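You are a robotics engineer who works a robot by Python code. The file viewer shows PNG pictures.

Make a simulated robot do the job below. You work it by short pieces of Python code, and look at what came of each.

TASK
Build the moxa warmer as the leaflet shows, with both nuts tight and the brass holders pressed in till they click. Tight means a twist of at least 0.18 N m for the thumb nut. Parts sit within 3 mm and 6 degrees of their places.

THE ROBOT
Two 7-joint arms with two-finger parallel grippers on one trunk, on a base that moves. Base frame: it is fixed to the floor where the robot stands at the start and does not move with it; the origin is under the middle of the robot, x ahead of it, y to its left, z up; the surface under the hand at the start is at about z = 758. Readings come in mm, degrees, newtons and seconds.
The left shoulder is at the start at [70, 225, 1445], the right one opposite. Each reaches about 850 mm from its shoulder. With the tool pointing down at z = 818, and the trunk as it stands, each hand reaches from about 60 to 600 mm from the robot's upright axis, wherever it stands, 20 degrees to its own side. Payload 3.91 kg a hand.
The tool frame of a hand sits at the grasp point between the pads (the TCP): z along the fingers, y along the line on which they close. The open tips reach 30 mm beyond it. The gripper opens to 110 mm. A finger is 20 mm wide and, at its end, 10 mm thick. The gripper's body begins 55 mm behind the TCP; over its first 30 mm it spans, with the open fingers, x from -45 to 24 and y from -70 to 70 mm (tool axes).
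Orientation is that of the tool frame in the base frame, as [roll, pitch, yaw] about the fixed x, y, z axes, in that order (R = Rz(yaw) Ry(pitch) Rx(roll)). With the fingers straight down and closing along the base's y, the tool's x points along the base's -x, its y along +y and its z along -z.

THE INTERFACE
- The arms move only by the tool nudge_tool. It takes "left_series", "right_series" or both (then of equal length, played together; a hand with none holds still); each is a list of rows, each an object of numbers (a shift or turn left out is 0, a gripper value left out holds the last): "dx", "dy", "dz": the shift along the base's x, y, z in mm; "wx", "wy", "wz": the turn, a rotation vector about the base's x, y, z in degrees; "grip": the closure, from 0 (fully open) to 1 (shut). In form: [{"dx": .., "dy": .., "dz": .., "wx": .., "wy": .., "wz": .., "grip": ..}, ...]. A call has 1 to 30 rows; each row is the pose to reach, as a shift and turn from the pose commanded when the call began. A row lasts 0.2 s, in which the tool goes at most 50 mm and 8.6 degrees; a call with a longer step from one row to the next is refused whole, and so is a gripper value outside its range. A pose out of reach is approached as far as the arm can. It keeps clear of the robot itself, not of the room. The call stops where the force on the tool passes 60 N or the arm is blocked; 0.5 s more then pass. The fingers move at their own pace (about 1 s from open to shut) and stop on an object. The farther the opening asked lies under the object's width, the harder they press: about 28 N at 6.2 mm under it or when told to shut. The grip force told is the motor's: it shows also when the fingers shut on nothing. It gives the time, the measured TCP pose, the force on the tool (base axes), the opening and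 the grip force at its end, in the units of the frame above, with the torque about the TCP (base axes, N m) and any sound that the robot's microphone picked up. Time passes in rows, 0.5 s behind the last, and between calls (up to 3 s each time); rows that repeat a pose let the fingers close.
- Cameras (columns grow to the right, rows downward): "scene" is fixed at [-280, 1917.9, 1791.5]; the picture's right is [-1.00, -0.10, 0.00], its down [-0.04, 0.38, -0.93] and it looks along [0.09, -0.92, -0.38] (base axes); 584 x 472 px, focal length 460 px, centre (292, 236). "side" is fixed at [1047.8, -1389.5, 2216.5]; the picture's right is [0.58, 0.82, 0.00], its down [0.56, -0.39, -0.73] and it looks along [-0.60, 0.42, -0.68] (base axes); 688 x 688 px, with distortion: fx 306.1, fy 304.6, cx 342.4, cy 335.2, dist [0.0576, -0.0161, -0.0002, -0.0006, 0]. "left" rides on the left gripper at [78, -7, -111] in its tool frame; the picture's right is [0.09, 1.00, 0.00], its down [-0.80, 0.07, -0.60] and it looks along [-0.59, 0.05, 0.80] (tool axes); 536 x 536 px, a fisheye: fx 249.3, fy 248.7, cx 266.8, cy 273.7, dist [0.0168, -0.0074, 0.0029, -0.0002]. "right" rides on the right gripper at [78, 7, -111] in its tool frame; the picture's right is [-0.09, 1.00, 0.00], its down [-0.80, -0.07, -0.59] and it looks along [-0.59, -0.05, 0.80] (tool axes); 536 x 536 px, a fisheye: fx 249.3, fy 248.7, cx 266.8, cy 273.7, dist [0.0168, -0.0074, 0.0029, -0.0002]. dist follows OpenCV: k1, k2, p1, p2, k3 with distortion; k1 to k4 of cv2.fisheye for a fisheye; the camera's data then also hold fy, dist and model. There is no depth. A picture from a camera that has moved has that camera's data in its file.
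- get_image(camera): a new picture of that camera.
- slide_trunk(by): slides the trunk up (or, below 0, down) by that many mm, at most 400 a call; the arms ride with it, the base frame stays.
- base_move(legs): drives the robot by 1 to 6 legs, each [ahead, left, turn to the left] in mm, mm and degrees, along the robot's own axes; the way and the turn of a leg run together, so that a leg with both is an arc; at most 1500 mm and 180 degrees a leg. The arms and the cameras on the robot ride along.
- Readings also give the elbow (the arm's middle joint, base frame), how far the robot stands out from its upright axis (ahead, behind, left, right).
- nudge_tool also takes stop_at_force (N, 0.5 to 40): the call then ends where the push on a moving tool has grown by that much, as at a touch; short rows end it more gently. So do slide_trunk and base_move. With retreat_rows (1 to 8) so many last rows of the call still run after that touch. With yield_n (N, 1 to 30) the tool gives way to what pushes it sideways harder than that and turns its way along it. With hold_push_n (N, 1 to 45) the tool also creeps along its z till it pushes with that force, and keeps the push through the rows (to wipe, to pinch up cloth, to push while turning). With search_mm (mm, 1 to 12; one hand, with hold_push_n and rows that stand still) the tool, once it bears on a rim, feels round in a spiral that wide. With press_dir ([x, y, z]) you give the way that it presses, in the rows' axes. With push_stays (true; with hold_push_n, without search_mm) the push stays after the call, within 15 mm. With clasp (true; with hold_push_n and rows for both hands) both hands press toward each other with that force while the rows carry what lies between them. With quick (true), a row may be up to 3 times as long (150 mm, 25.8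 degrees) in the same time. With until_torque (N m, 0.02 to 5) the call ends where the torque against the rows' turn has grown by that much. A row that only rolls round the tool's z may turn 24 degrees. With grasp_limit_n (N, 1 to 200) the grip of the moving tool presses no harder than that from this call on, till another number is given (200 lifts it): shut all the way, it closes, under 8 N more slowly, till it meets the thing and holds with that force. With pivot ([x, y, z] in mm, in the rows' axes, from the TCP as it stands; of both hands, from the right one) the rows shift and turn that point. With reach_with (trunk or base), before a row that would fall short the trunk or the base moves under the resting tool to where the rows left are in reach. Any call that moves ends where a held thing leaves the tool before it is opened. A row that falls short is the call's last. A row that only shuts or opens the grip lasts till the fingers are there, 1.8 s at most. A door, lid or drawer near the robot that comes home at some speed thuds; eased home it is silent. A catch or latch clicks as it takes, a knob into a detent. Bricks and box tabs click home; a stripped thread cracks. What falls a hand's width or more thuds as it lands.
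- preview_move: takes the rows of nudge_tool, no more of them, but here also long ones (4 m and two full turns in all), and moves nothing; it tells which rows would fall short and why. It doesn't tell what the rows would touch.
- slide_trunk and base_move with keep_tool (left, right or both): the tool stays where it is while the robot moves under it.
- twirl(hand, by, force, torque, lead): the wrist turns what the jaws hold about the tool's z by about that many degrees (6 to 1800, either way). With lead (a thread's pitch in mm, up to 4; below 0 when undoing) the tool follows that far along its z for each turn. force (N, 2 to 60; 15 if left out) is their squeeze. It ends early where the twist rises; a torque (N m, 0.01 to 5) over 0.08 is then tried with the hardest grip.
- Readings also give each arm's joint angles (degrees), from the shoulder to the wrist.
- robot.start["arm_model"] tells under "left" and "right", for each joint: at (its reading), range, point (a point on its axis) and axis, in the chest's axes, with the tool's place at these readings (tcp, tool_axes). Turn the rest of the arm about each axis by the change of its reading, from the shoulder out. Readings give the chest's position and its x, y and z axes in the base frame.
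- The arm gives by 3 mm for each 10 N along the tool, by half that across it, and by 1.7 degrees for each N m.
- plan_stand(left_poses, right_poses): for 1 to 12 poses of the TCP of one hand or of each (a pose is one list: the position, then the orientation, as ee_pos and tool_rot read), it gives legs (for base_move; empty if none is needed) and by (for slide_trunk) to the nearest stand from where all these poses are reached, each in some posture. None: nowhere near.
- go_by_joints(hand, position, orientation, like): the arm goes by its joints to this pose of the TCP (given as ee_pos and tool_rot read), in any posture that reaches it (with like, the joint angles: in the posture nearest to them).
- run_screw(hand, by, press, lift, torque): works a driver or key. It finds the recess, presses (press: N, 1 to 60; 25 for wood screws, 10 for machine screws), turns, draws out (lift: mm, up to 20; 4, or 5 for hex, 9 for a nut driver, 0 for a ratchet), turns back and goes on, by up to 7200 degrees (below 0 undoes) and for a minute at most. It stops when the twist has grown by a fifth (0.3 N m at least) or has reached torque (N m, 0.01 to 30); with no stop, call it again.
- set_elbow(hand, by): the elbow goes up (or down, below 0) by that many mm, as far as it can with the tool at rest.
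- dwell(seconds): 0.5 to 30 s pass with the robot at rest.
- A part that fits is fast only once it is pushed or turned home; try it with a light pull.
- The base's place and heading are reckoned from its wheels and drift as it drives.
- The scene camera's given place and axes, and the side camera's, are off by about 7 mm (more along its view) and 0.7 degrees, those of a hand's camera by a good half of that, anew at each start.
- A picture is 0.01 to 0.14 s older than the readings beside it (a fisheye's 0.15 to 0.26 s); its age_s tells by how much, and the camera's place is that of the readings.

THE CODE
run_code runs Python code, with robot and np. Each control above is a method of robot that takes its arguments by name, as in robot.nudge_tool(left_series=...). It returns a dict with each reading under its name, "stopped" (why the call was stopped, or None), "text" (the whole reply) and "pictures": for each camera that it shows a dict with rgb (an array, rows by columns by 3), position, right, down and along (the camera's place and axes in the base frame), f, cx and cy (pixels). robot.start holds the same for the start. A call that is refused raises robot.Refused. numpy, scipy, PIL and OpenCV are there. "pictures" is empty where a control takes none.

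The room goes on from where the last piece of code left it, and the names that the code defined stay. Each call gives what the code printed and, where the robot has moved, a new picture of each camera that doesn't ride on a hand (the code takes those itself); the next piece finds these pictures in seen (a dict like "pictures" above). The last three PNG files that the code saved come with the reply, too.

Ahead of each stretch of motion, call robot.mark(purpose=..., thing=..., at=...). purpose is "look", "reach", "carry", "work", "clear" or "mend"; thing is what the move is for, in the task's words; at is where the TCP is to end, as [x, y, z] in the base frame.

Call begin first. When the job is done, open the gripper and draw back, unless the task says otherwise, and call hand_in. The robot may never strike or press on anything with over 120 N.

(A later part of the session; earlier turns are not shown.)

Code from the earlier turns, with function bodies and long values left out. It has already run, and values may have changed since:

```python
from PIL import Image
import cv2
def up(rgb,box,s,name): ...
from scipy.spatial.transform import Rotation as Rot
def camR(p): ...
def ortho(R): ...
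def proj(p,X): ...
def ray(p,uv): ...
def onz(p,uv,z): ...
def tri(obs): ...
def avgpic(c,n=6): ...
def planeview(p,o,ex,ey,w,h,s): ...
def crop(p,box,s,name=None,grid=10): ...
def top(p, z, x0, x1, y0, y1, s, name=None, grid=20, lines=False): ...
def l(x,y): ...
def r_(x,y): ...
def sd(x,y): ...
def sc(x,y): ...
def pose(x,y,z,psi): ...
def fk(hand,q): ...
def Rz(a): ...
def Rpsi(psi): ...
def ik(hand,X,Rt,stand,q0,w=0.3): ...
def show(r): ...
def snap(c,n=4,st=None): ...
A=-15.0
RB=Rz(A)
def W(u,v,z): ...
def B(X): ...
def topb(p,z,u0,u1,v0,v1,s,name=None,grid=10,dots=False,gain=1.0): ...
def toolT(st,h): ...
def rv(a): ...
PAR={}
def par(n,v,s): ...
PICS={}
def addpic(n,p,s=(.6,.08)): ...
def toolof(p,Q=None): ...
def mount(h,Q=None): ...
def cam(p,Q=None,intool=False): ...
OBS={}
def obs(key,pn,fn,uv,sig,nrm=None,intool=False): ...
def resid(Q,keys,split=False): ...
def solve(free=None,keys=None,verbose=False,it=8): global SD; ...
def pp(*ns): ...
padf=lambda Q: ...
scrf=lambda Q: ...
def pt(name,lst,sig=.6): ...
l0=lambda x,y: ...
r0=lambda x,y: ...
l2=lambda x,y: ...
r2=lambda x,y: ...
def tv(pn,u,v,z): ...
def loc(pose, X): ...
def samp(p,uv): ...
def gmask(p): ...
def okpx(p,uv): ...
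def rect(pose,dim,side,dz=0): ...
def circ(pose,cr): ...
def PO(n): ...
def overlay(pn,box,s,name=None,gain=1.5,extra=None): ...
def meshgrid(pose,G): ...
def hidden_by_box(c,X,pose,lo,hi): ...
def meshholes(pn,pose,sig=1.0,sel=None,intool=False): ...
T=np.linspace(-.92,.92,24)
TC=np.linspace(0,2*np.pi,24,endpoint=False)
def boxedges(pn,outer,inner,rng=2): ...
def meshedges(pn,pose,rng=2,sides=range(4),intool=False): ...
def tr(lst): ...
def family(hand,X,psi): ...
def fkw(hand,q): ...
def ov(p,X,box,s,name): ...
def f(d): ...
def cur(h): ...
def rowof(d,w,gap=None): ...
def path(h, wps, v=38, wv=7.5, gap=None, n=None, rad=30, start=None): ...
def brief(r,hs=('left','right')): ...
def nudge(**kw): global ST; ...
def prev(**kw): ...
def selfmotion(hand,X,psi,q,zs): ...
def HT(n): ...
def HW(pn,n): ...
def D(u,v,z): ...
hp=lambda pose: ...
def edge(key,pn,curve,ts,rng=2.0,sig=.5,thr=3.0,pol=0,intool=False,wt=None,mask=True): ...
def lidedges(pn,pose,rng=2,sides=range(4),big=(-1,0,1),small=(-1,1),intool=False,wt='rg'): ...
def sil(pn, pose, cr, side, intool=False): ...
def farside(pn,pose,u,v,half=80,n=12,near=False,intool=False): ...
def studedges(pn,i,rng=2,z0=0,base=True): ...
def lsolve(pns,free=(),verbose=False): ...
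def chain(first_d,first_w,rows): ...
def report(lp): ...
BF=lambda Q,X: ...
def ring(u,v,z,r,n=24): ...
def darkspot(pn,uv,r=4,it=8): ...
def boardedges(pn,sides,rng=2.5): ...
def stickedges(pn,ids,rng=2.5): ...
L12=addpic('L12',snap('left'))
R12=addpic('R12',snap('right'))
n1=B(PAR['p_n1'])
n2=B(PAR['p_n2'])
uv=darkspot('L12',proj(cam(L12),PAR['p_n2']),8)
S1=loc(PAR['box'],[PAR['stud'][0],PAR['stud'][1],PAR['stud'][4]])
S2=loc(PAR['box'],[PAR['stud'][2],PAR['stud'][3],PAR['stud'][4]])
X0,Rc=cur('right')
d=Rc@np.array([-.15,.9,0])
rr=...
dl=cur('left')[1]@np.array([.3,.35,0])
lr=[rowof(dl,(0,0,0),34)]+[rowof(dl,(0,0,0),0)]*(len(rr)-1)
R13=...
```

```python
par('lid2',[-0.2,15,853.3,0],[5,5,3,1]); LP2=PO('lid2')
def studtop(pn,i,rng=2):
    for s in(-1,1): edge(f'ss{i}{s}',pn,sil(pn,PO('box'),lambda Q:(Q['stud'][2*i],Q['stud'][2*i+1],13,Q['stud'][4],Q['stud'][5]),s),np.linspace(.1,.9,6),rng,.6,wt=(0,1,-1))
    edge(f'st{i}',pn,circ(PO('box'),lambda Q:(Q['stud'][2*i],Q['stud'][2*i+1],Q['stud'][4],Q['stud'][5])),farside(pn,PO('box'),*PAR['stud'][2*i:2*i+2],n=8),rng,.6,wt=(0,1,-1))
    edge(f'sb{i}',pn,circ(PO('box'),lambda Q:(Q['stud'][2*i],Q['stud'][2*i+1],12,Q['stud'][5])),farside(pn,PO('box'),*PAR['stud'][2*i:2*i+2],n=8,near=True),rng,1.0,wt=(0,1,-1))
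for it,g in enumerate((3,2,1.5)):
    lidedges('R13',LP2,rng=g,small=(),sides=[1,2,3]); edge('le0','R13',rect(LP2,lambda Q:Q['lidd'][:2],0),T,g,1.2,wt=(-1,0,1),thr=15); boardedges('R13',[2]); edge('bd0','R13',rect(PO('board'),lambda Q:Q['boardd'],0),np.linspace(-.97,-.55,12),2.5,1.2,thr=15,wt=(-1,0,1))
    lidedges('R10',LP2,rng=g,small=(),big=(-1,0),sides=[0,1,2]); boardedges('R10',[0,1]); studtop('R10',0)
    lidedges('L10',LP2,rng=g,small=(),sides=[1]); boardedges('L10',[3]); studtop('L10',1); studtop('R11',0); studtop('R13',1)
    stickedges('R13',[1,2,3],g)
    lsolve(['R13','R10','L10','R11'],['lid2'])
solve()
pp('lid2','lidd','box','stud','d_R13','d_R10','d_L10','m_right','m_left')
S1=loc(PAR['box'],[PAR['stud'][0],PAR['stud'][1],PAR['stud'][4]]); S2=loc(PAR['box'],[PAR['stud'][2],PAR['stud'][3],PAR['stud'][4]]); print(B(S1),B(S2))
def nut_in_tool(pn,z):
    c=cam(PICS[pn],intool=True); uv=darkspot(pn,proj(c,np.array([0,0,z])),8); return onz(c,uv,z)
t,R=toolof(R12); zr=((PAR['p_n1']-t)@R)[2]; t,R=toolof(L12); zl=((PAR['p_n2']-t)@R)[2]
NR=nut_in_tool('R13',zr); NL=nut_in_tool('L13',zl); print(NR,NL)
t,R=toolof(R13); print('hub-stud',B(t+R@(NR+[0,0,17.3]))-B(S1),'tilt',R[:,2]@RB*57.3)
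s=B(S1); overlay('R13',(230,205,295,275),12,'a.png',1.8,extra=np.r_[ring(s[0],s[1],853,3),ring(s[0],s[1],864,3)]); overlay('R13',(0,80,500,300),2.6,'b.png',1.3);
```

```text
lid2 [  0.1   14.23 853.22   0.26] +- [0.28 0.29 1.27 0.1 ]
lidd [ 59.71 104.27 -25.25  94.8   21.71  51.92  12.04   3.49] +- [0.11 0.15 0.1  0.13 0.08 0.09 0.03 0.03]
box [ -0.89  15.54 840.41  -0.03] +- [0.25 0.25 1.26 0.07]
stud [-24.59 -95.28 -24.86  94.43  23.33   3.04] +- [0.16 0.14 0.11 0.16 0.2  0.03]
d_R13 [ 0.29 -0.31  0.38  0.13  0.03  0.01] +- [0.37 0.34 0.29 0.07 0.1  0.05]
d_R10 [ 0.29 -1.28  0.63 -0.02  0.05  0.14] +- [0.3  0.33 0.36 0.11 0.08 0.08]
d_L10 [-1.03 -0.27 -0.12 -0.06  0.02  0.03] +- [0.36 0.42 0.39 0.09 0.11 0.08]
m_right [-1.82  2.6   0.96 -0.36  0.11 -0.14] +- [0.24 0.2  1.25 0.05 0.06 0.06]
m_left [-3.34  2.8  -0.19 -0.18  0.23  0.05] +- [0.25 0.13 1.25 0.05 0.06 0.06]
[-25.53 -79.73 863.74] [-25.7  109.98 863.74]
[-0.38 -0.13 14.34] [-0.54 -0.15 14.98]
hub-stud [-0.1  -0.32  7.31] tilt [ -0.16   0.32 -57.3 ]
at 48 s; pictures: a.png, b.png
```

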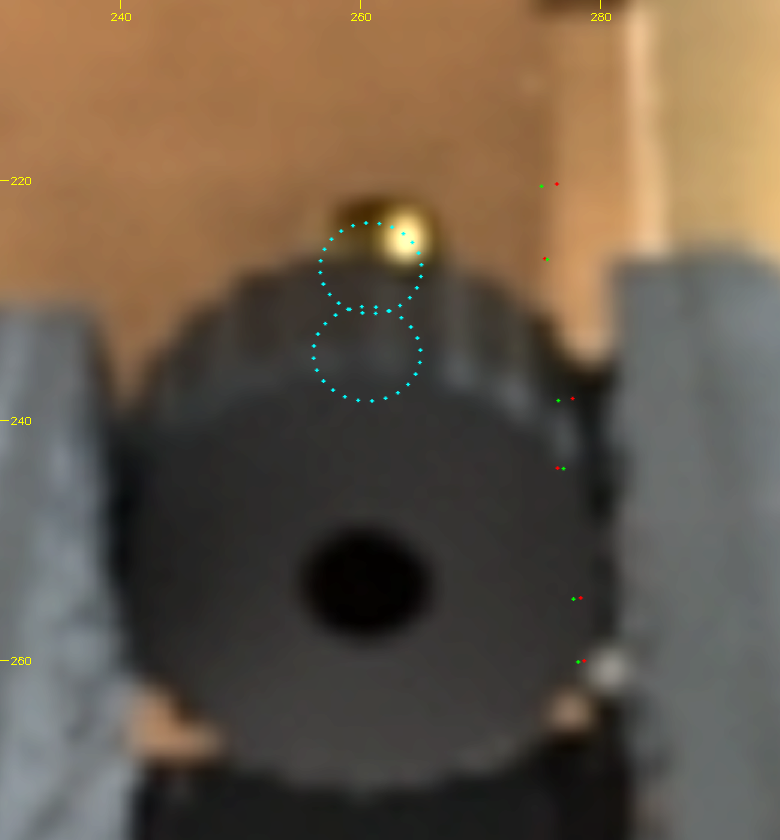

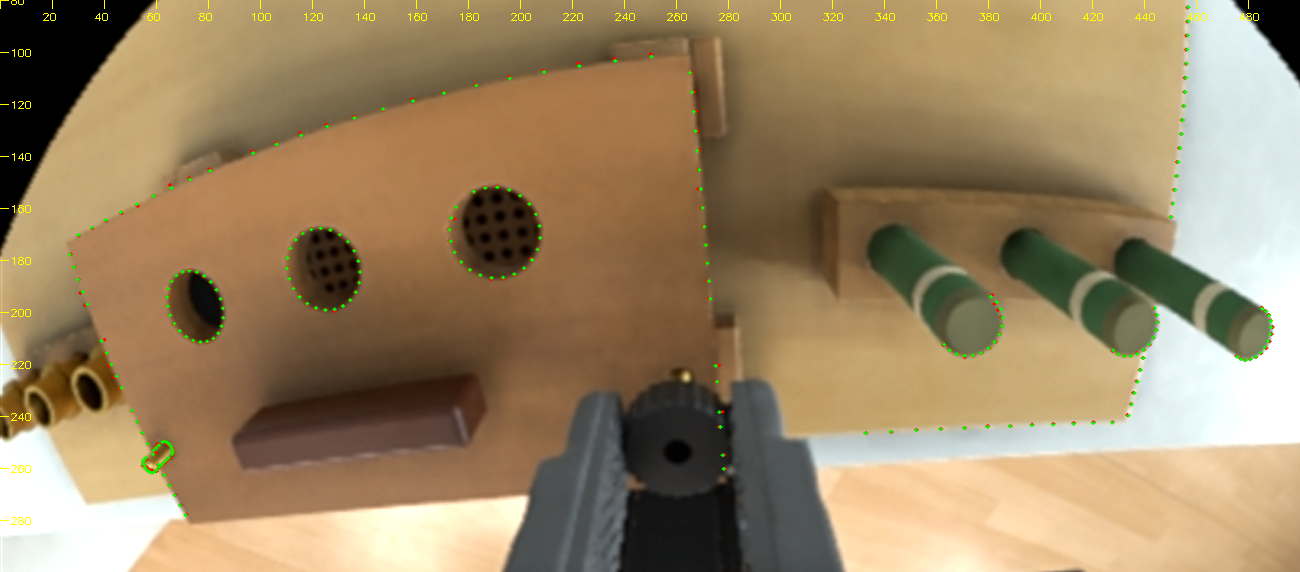

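```python
X0,Rc=cur('right'); w=Rot.from_matrix(Rpsi(A+180)@Rc.T).as_rotvec(degrees=True); w[2]=0
rows=[rowof(D(.15,.4,-z),w) for z in (2,4.5,6,7,8,9,10,11,12)]
nudge(right_series=rows,stop_at_force=3)
R14=addpic('R14',snap('right'))
def lidfit(pn,sides=(1,2,3),big=(-1,0,1),bd=(),near=True,g0=3):
    for g in (g0,2,1.5):
        lidedges(pn,LP2,rng=g,small=(),sides=sides,big=big)
        if near: edge('le0',pn,rect(LP2,lambda Q:Q['lidd'][:2],0),T,g,1.2,wt='rg')
        boardedges(pn,bd); lsolve(pn)
    e=np.concatenate(resid(PAR,[k for k in OBS if k[1]==pn],True)); print(pn,'n',len(e),'rms %.2f'%e.std(),'d',PAR['d_'+pn])
def maskheld(p,r,z0,z1):
    m=gmask(p); c=cam(p,intool=True); X=np.array([(r*np.cos(a),r*np.sin(a),z) for a in TC for z in(z0,z1)])
    cv2.fillConvexPoly(m,cv2.convexHull(np.round(proj(c,X)).astype(np.int32)),0)
maskheld(R14,15,12,28); lidfit('R14',bd=[2])
t,R=toolof(R14); N=nut_in_tool('R14',zr); print(N,'hub-stud',B(t+R@(NR+[0,0,17.3]))-B(S1),'tilt',R[:,2]@RB*57.3)
overlay('R14',(0,80,500,300),2.6,'b.png',1.3);
```

```text
t 50.4 stopped: None
  right uvz [-24.79 -80.97 891.5 ] rot [179.6, -0.1, -14.9] F(uvz) [-0.7   1.47  0.2 ] T [ 0.01 -0.01  0.01] gap 24.9 28.5 q [74.6, 16.5, -115.4, 116.6, -69.6, -26.6, 8.5]
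   right joints allow a turn about the tool's z of : [170.0, -200.0]
R14 n 164 rms 0.45 d [0.13 0.77 0.4  0.2  0.04 0.01]
[-0.36 -0.13 14.34] hub-stud [ 0.3  -0.47 -3.48] tilt [  0.01  -0.22 -57.3 ]
at 50 s; pictures: scene, side, b.png
```

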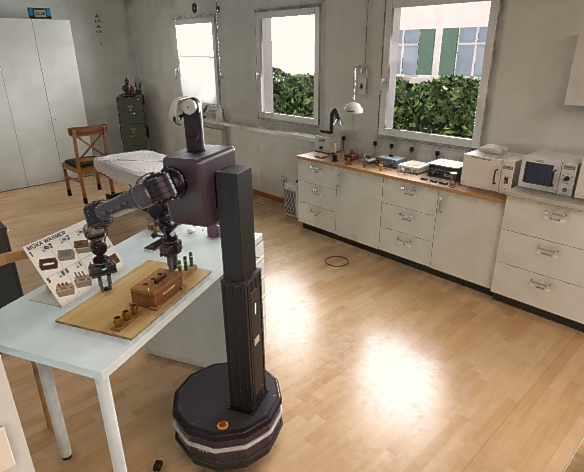

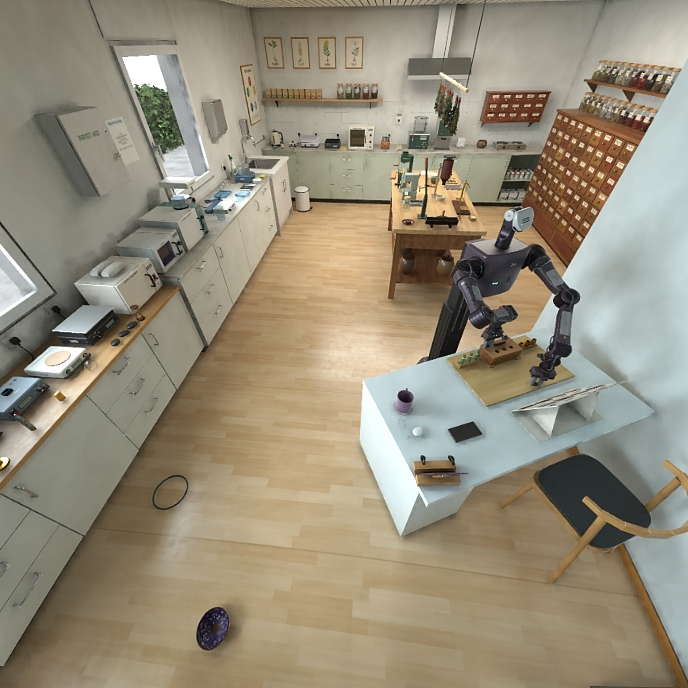

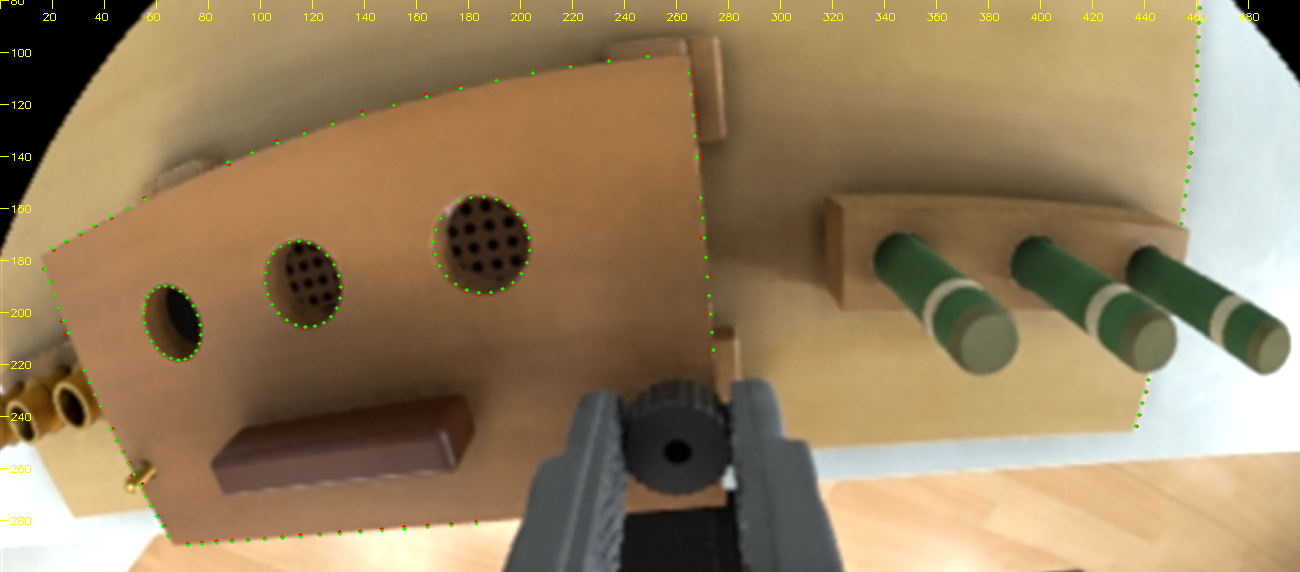

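```python
rows=[rowof(D(-.15,.4,-z),(0,0,0)) for z in (.8,1.6,2.4,3.2,4,4.8,5.6,6.4,7.2,8)]
nudge(right_series=rows,stop_at_force=3)
R15=addpic('R15',snap('right')); maskheld(R15,15,12,28); lidfit('R15',bd=[2])
t,R=toolof(R15); N=nut_in_tool('R15',zr); print(N,'hub-stud',B(t+R@(NR+[0,0,17.3]))-B(S1),'tilt',R[:,2]@RB*57.3)
crop(avgpic('scene'),(140,240,200,300),14,'a.png');
```

```text
t 52.4 stopped: stopped in row 8 (right hand): the force on the tool changed by as much as was asked; the commanded pose now lies on the row's line, as far along as the tool got
  right uvz [-25.15 -81.17 887.8 ] rot [179.7, -0.1, -14.9] F(uvz) [-0.08  0.7  -1.3 ] T [0.06 0.01 0.01] gap 24.9 28.0 q [74.2, 16.5, -115.8, 116.1, -69.1, -27.0, 7.9]
   right joints allow a turn about the tool's z of : [170.0, -200.0]
   stopped in row 8 (right hand) : the force on the tool changed by as much as was asked; the commanded pose now lies on the row's line, as far along as the tool got
R15 n 169 rms 0.50 d [ 0.38  1.26 -0.66  0.12  0.04  0.03]
[-0.34 -0.15 14.34] hub-stud [ 0.07 -0.11 -8.24] tilt [  0.04  -0.19 -57.3 ]
at 52 s; pictures: scene, side, a.png
```

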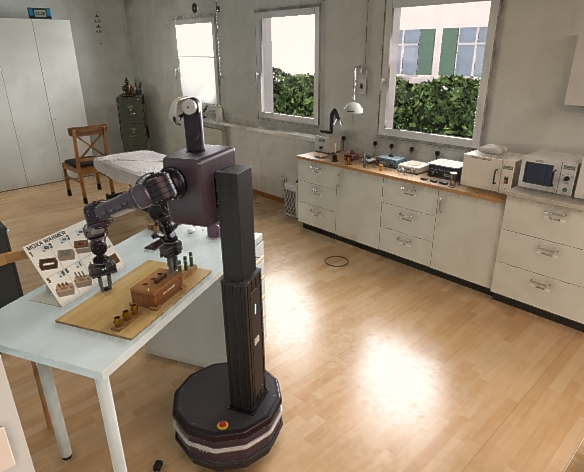

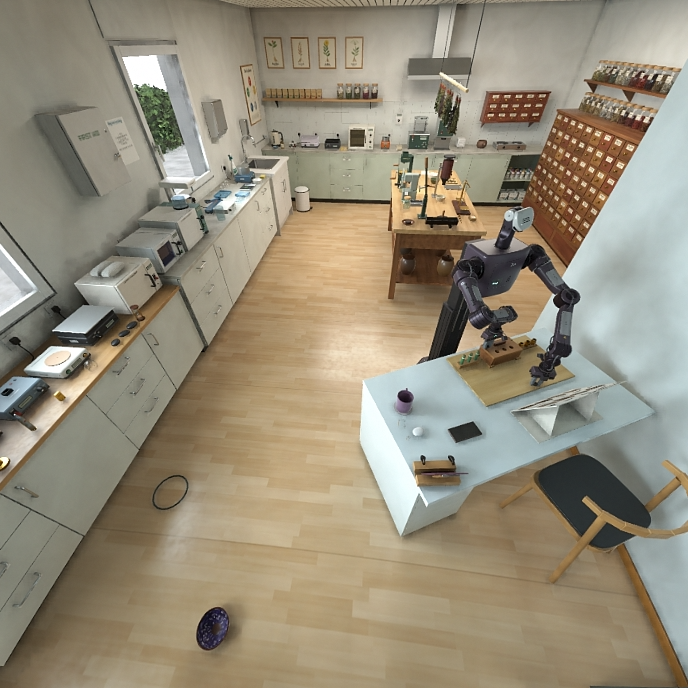

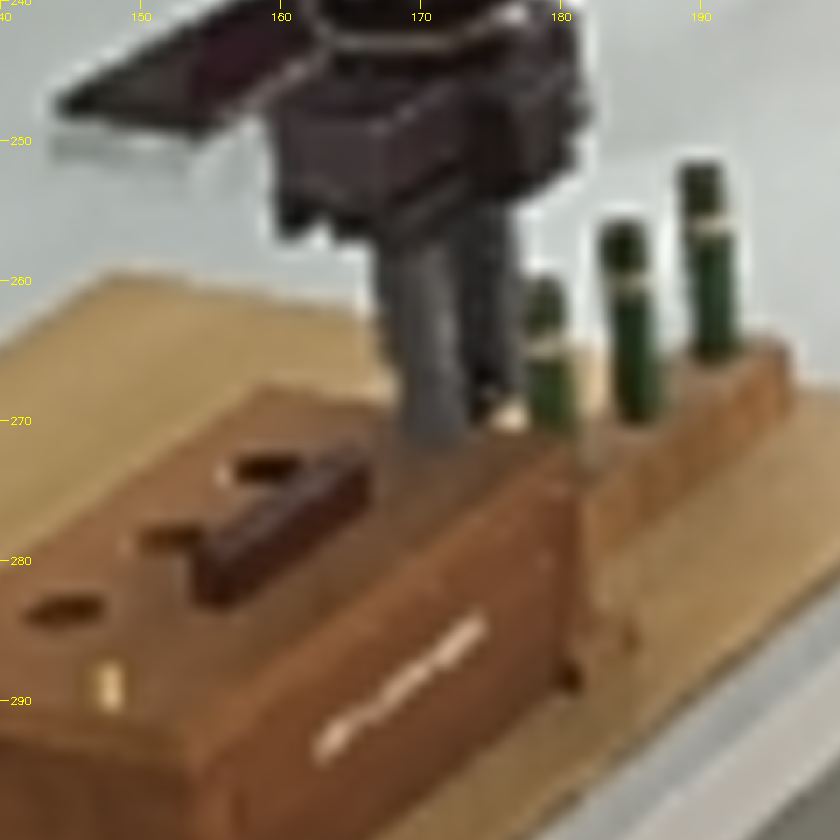

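```python
robot.mark(purpose='work',thing='thumb nut',at=(cur('right')[0]-[0,0,3]).tolist())
ST=robot.twirl(hand='right',by=1440,force=15,torque=0.26,lead=1.0); show(ST)
R16=addpic('R16',snap('right')); crop(R16,(0,0,536,340),2.2,'a.png',20);
```

```text
time: 112.8
left_ee_pos: [759.2, 146.6, 800.9]
left_tool_rot: [-179.8, 0.0, 135.0]
left_wrist_force: [-0.2, 0.6, 0.7]
left_mean force: [-0.02, 0.07, 0.04]
left_wrist_torque: [0.02, -0.01, -0.02]
left_finger_gap: 24.8
left_finger_force: 28.3
left_joint angles: [67.0, 9.1, -107.2, 47.9, -59.2, -3.7, 101.5]
left_elbow: [615.4, 350.4, 1213.2]
right_ee_pos: [452.1, 90.1, 885.1]
right_tool_rot: [179.8, -0.5, -15.3]
right_wrist_force: [-0.3, 0.9, 0.4]
right_mean force: [-0.14, 0.68, -0.98]
right_wrist_torque: [-0.02, -0.01, -0.04]
right_finger_gap: 39.5
right_finger_force: 0.0
right_joint angles: [66.4, 19.6, -108.6, 115.0, -75.3, -31.9, 5.1]
right_elbow: [456.8, -186.2, 1217.9]
trunk travel left (down, up): [-830.0, 110.0]
robot x, y, heading: [211.9, 194.5, -15.0]
stands out: [594.0, 265.0, 331.0, 374.0]
chest position: [220.8, 193.7, 1335.9]
chest axes: [[0.9649, -0.2624, -0.0042], [0.2624, 0.965, 0.0], [0.0041, -0.0011, 1.0]]
fingers rolled: 1440.0
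strokes: 10
at 113 s; pictures: scene, side, a.png
```

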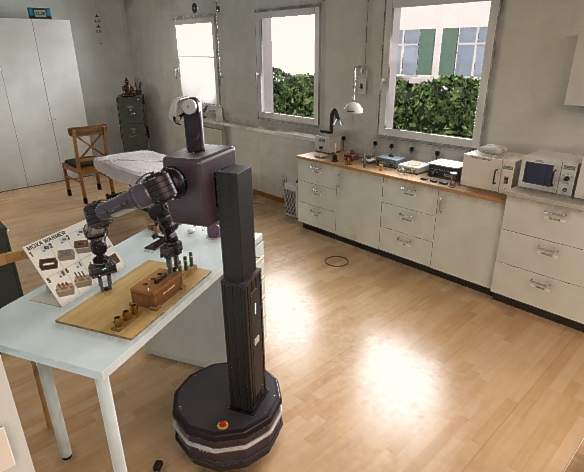

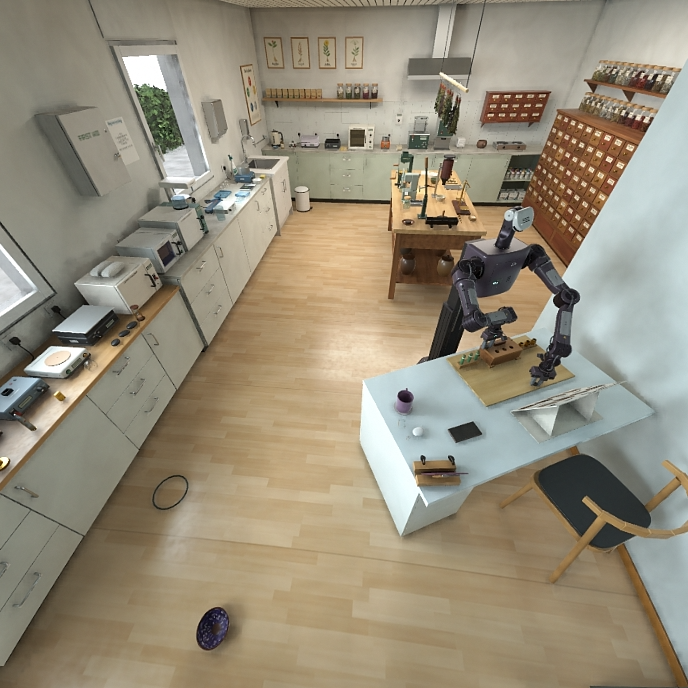

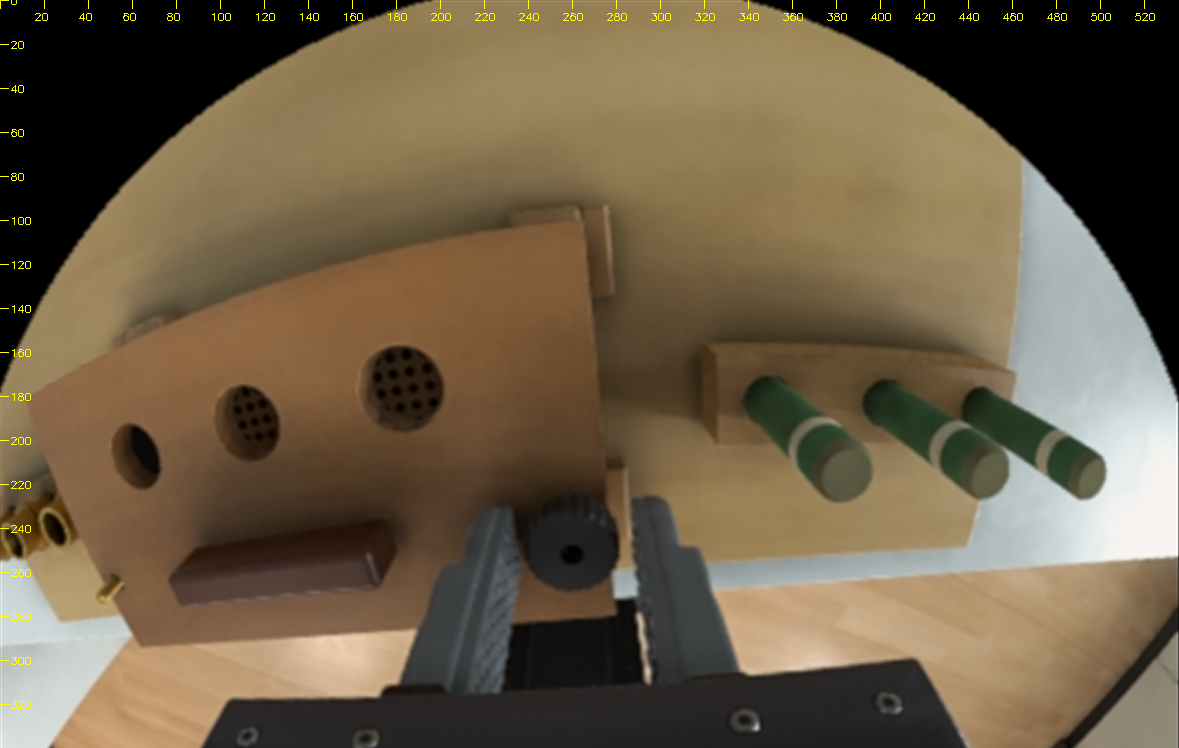

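```python
def nutheight(pn,Sx,z0):
    c=cam(PICS[pn]); uv=darkspot(pn,proj(c,np.r_[Sx[:2],z0]),8); d=ray(c,uv); o=c['position']
    k=((Sx-o)[:2]@d[:2])/(d[:2]@d[:2]); X=o+k*d; return B(X)-[*B(Sx)[:2],PAR['lid2'][2]]
maskheld(R16,16,12,30); lidfit('R16',bd=[2])
print('nut top above lid',nutheight('R15',S1,872.5),nutheight('R16',S1,869))
t,R=toolof(R16); print(B(t),B(toolof(R15)[0]),'tilt',R[:,2]@RB*57.3)
print('nut on board',PAR['p_n1'][2]-PAR['board'][2],PAR['p_n2'][2]-PAR['board'][2], 'lid on board',PAR['lid'][2]-PAR['board'][2],'mesh',PAR['mesh2'][2]-PAR['board'][2])
Image.fromarray(np.clip(np.hstack([crop(p,(225,210,300,285),8) for p in(R15,R16)])*2.5,0,255).astype(np.uint8)).save('a.png')
```

```text
R16 n 166 rms 0.44 d [0.59 1.06 0.17 0.12 0.03 0.16]
nut top above lid [-0.   -0.02 19.41] [-0.   -0.02 15.98]
[-25.43 -80.15 885.27] [-25.1  -79.86 887.14] tilt [  0.44  -0.09 -57.3 ]
nut on board 18.060237504928295 17.254474544081177 lid on board 13.16539632565798 mesh 6.131816164767088
at 113 s; pictures: a.png
```

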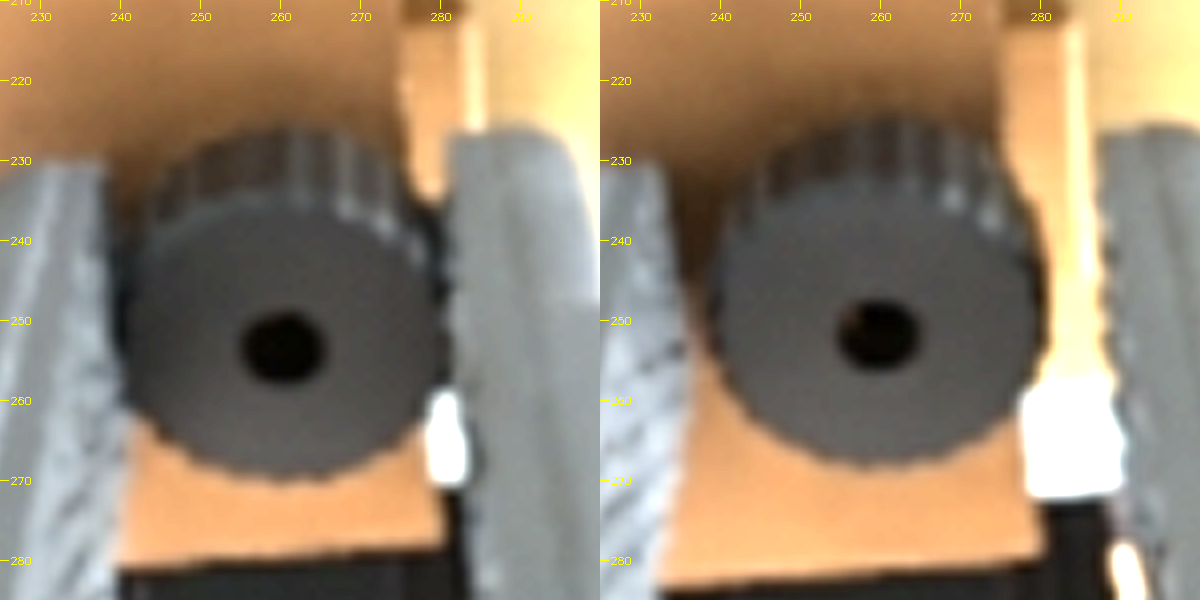

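```python
ST=robot.twirl(hand='right',by=720,force=15,torque=0.26,lead=1.0); brief(ST,['right']); print(ST['text'][-400:])
R17=addpic('R17',snap('right')); maskheld(R17,16,12,30); crop(R17,(0,0,536,340),2.2,'a.png',20);
```

```text
t 131.8 stopped: the twist at the wrist rose to the torque asked for
  right uvz [-26.16 -81.65 887.2 ] rot [180.0, -0.5, 15.2] F(uvz) [-0.67 -0.59 -0.1 ] T [-0.03  0.    0.02] gap 39.5 0.0 q [69.4, 18.9, -111.4, 115.7, -72.5, -30.3, -24.5]
   left_mean force : [-0.03, 0.34, 0.08]
   right_mean force : [0.02, 0.89, -0.71]
   fingers rolled : 210.0
   strokes : 4
3, -24.5]
right_elbow: [461.6, -186.0, 1228.6]
trunk travel left (down, up): [-831.0, 109.0]
robot x, y, heading: [211.9, 194.5, -15.0]
stands out: [594.0, 265.0, 331.0, 372.0]
chest position: [220.9, 193.9, 1335.8]
chest axes: [[0.9649, -0.2624, -0.0043], [0.2624, 0.965, -0.0001], [0.0041, -0.0011, 1.0]]
fingers rolled: 210.0
strokes: 4
stopped: the twist at the wrist rose to the torque asked for
at 132 s; pictures: scene, side, a.png
```

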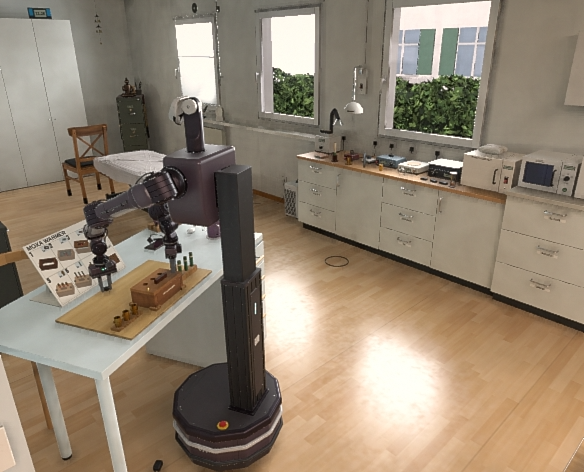

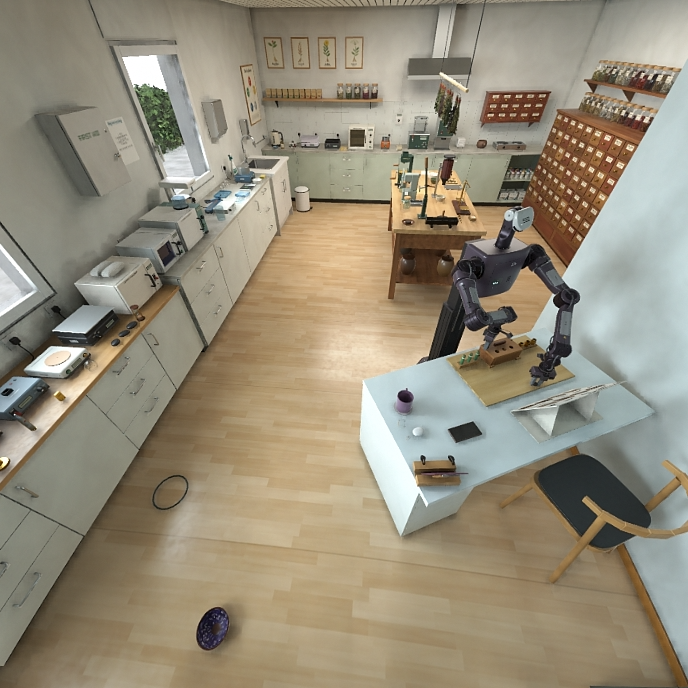

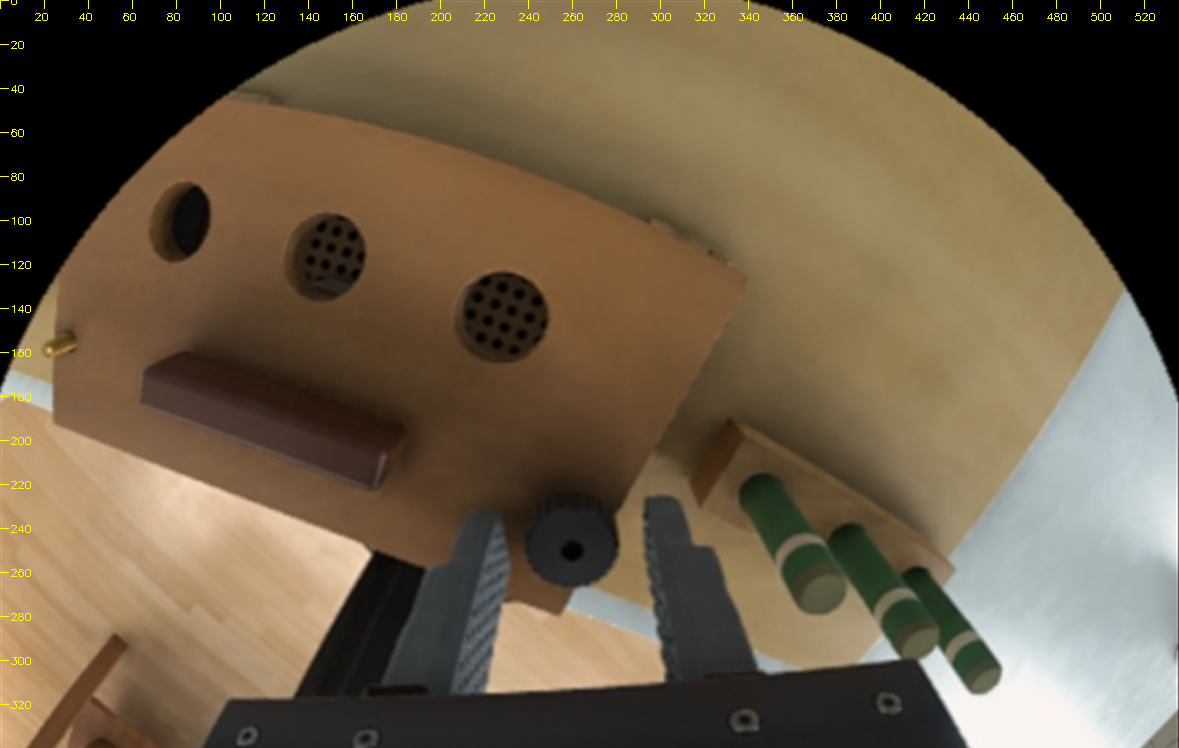

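```python
lidfit('R17',bd=[2]); print('nut1 top above lid',nutheight('R17',S1,869))
X0,Rc=cur('right'); s1=PAR['p_s1']
rr=path('right',[(X0+[0,0,36],None),(s1+[0,0,56],A+90),(s1+[0,0,44],None)],wv=8.2,rad=16,gap=40)
XL,RL=cur('left')
lr=path('left',[(XL+D(-15,3,120),None),(S2+[0,0,57],A-30),(S2+[0,0,38],None)],v=34,rad=40,n=len(rr))
print(len(rr),len(lr))
if prev(left_series=lr,right_series=rr):
    robot.mark(purpose='carry',thing='second thumb nut',at=(S2+[0,0,24]).tolist())
    nudge(left_series=lr,right_series=rr)
    R18=addpic('R18',snap('right')); crop(R18,(0,0,536,340),2.2,'a.png',20)
    L18=addpic('L18',snap('left')); maskheld(L18,15,12,28); lidfit('L18',sides=(1,3),big=(1,),bd=[0]); overlay('L18',(0,0,536,340),2.2,'b.png',1.3)
```

```text
R17 n 153 rms 0.37 d [1.52 1.03 0.18 0.08 0.04 0.06]
nut1 top above lid [ 0.09 -0.22 16.01]
18 18
preview: every row is in reach
t 135.9 stopped: None
  left uvz [-26.11 110.2  903.5 ] rot [-179.8, 0.0, 135.0] F(uvz) [0.28 0.49 0.2 ] T [0.   0.02 0.03] gap 24.8 27.8 q [70.8, 46.0, -112.2, 128.4, -68.2, -32.7, 138.8]
  right uvz [  -6.25 -254.08  912.8 ] rot [179.9, -0.2, -105.4] F(uvz) [ 0.31 -1.16  0.2 ] T [-0.02 -0.01 -0.01] gap 39.5 0.1 q [72.5, 60.8, -110.4, 129.2, -66.3, -28.8, 64.1]
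   left joints allow a turn about the tool's z of : [320.0, -30.0]
   right joints allow a turn about the tool's z of : [110.0, -240.0]
L18 n 83 rms 0.31 d [ 0.66 -0.38 -0.72 -0.   -0.03  0.08]
at 136 s; pictures: scene, side, a.png, b.png
```

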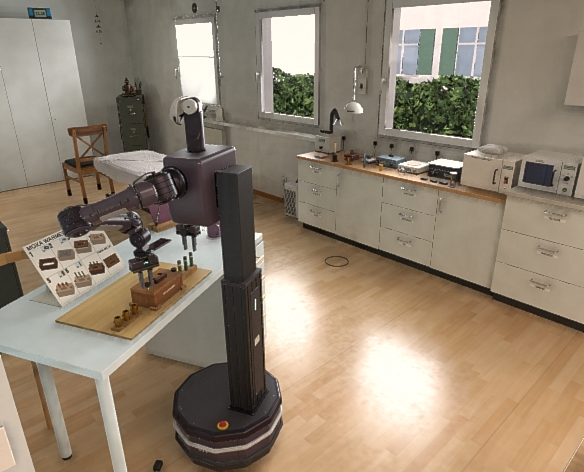

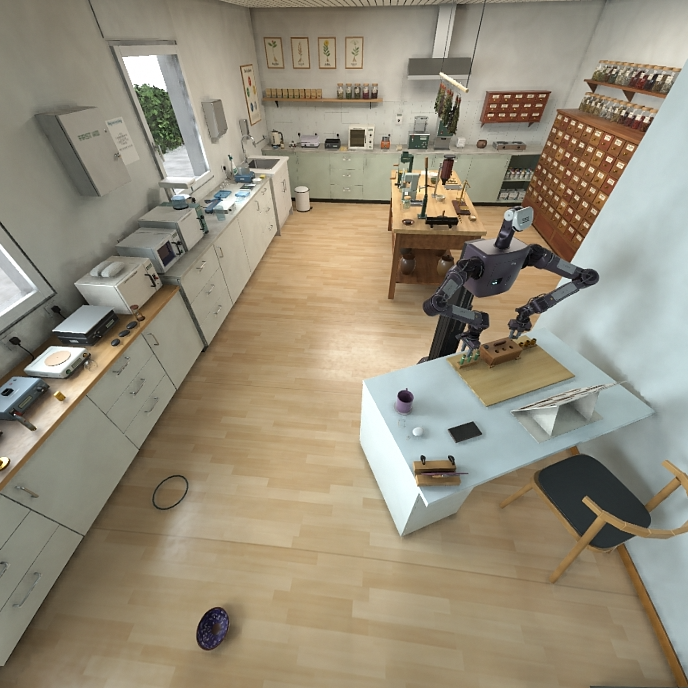

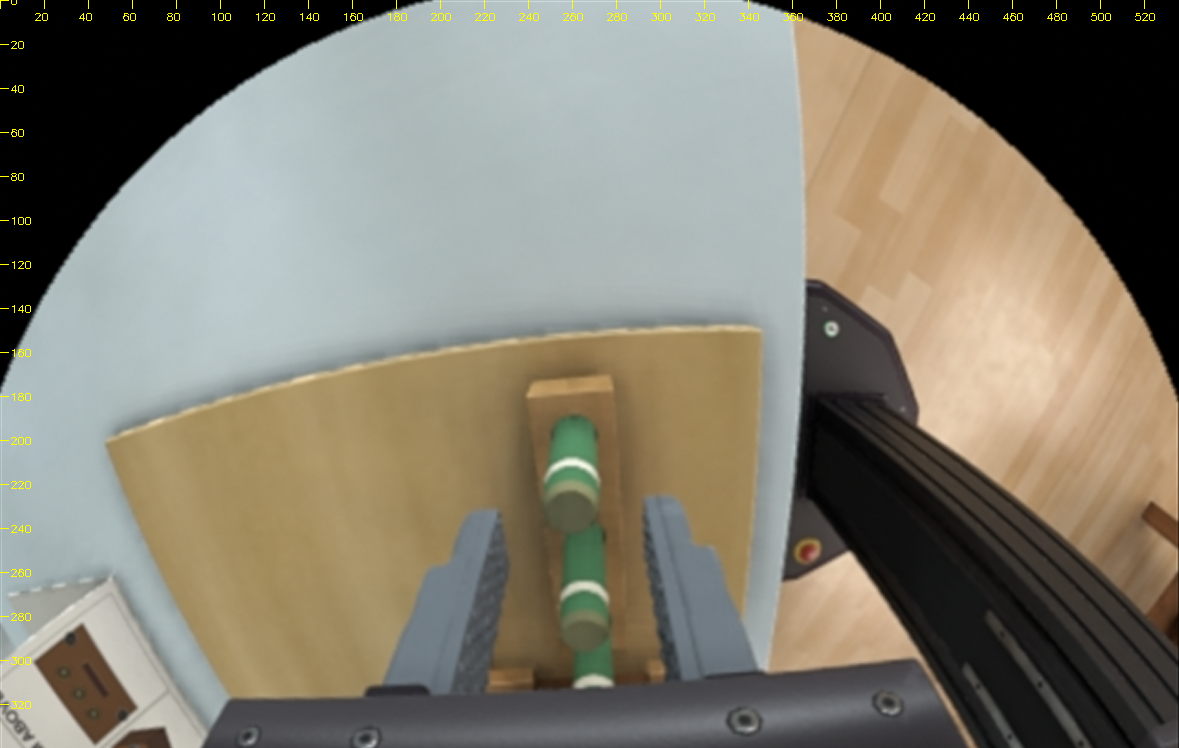

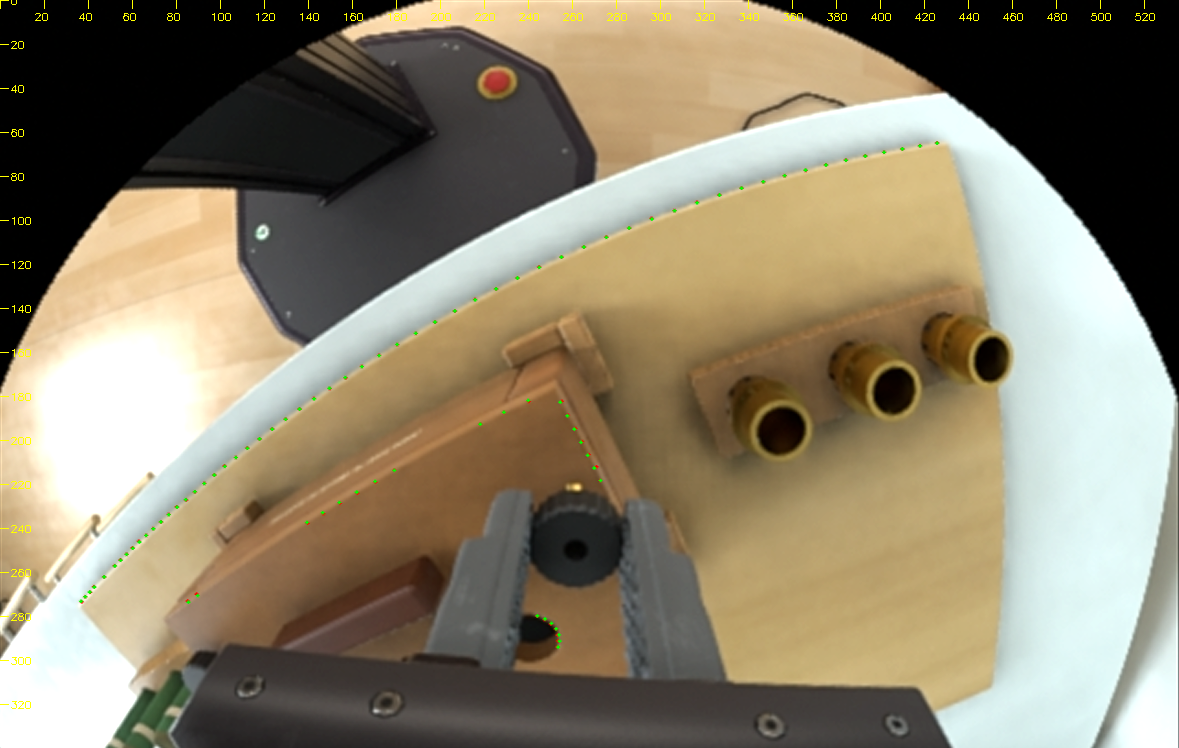

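```python
par('hold',[9.7,12.0],1)
def holdedges(pn,ids,rng=2.5):
    for i in ids:
        q=B(PAR[f'p_h{i}']); edge(f'hi{i}',pn,circ(BF,lambda Q,i=i:(*B(Q[f'p_h{i}']),Q['hold'][0])),TC,rng,.5,pol=-1)
for g in(3,2):
    for pn in('L1','L2','L7','L9','L10','L18','R1'): holdedges(pn,[1,2,3],g)
    for pn in('R2','R3','R13'): holdedges(pn,[1],g)
    boardedges('L18',[0,3]); solve()
pp('hold','d_L18','m_left','lid2','stud','box')
for n in('h1','h2','h3'): print(n,B(PAR['p_'+n]),SD['p_'+n])
S1=loc(PAR['box'],[PAR['stud'][0],PAR['stud'][1],PAR['stud'][4]]); S2=loc(PAR['box'],[PAR['stud'][2],PAR['stud'][3],PAR['stud'][4]]); print(B(S1),B(S2))
t,R=toolof(L12); zl=((PAR['p_n2']-t)@R)[2]; NL=nut_in_tool('L18',zl)
t,R=toolof(L18); print(NL,'hub-stud',B(t+R@(NL+[0,0,16.3]))-B(S2),'tilt',R[:,2]@RB*57.3)
s=B(S2); overlay('L18',(220,170,300,305),7,'a.png',1.5,extra=np.r_[ring(s[0],s[1],853,3),ring(s[0],s[1],864,3)]); overlay('L18',(300,120,480,220),7,'b.png',1.5);
```

```text
hold [ 9.83 12.  ] +- [0.03 1.  ]
d_L18 [ 0.38 -0.05 -0.69 -0.01 -0.07  0.11] +- [0.32 0.33 0.41 0.09 0.1  0.06]
m_left [-3.15  2.74 -0.24 -0.19  0.19  0.02] +- [0.23 0.13 1.25 0.04 0.06 0.06]
lid2 [  0.1   14.14 852.95   0.19] +- [0.23 0.24 1.26 0.07]
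stud [-24.72 -95.34 -24.92  94.54  23.17   3.04] +- [0.15 0.13 0.1  0.15 0.18 0.03]
box [ -0.95  15.4  840.48  -0.02] +- [0.22 0.22 1.26 0.06]
h1 [ -5.75 185.09 821.13] [0.28 0.28 1.26]
h2 [ -5.76 234.95 821.44] [0.31 0.32 1.28]
h3 [ -5.78 284.85 821.7 ] [0.35 0.37 1.29]
[-25.71 -79.93 863.66] [-25.83 109.95 863.66]
[-0.37 -0.22 14.86] hub-stud [ 0.29 -0.17  7.99] tilt [ -0.03  -0.16 -57.3 ]
at 136 s; pictures: a.png, b.png
```

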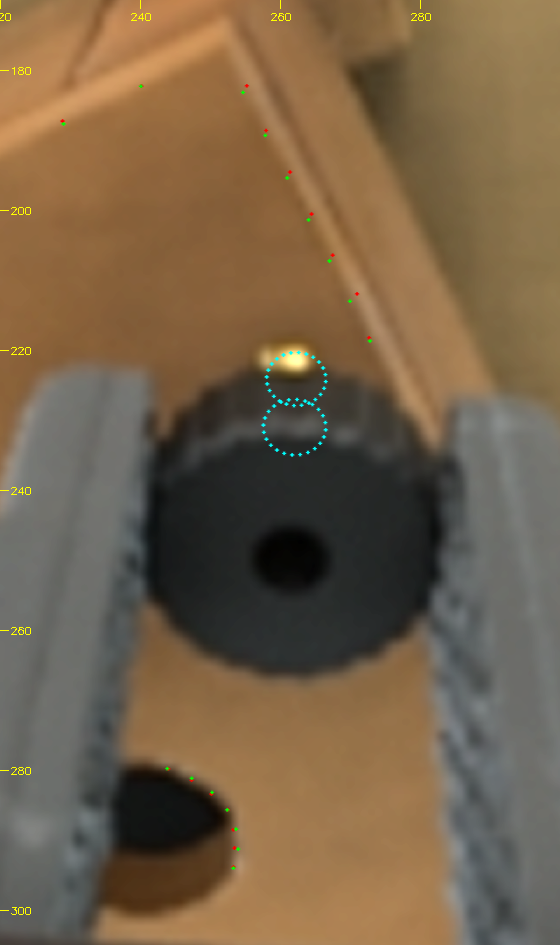

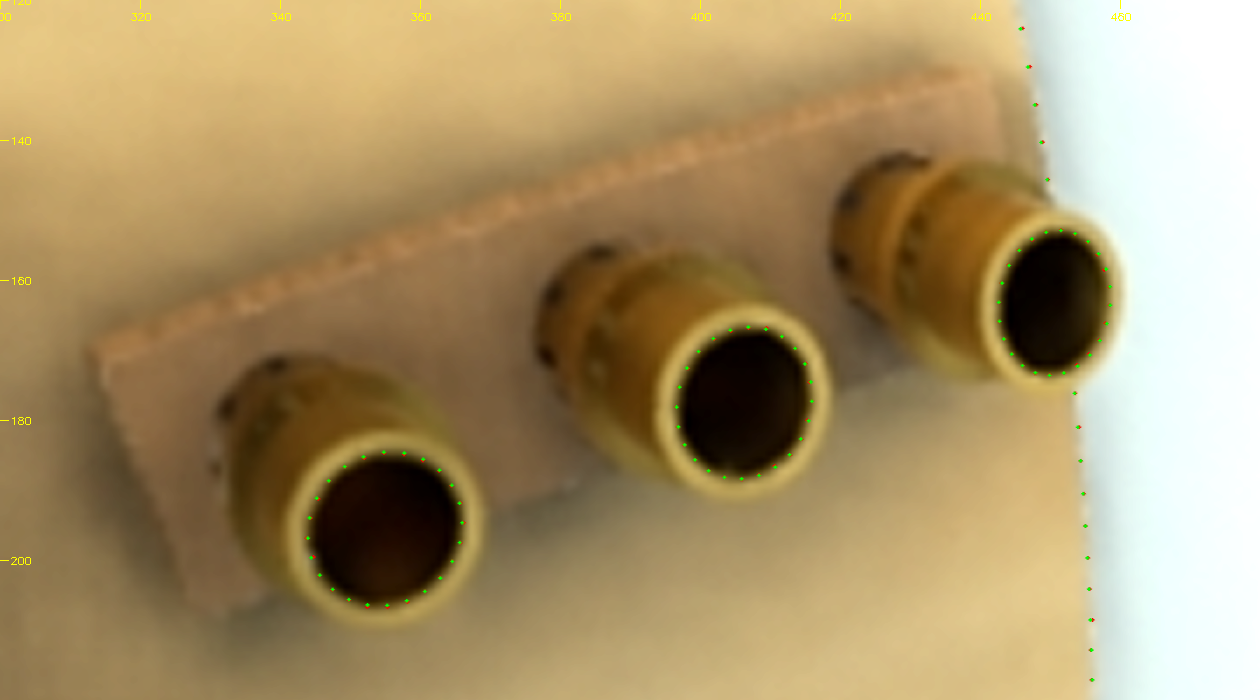

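```python
rows=[rowof(D(-.45,0,-z),(0,0,0)) for z in (2,4.5,6.5,8,9.5,11,12.5,14,15,15.8,16.6,17.4,18.2,19)]
nudge(left_series=rows,stop_at_force=3)
L19=addpic('L19',snap('left')); maskheld(L19,15,12,28)
def locate(pn,hs=(1,2,3),bd=(0,3),sides=(),big=(),g0=3):
    for g in (g0,2,1.5):
        holdedges(pn,hs,g); boardedges(pn,bd); lidedges(pn,LP2,rng=g,small=(),sides=sides,big=big); lsolve(pn)
    e=np.concatenate(resid(PAR,[k for k in OBS if k[1]==pn],True)); print(pn,'n',len(e),'rms %.2f'%e.std(),'d',PAR['d_'+pn])
locate('L19',big=(1,))
t,R=toolof(L19); print(nut_in_tool('L19',zl),'hub-stud',B(t+R@(NL+[0,0,16.3]))-B(S2),'tilt',R[:,2]@RB*57.3,nutheight('L19',S2,872.5))
overlay('L19',(0,0,536,340),2.2,'b.png',1.3);
```

```text
t 138.6 stopped: stopped in row 11 (left hand): the force on the tool changed by as much as was asked; the commanded pose now lies on the row's line, as far along as the tool got
  left uvz [-27.11 108.89 886.5 ] rot [-179.8, 0.0, 135.0] F(uvz) [ 0.11  1.89 -1.7 ] T [ 0.02 -0.   -0.01] gap 24.8 27.4 q [68.8, 45.5, -113.0, 126.0, -65.7, -34.2, 136.3]
   left joints allow a turn about the tool's z of : [320.0, -40.0]
   stopped in row 11 (left hand) : the force on the tool changed by as much as was asked; the commanded pose now lies on the row's line, as far along as the tool got
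L19 n 174 rms 0.21 d [ 1.33  0.7   0.05  0.01 -0.11  0.07]
[-0.39 -0.27 14.86] hub-stud [ 0.03 -0.49 -8.27] tilt [  0.    -0.14 -57.3 ] [-0.2  -0.39 19.15]
at 139 s; pictures: scene, side, b.png
```

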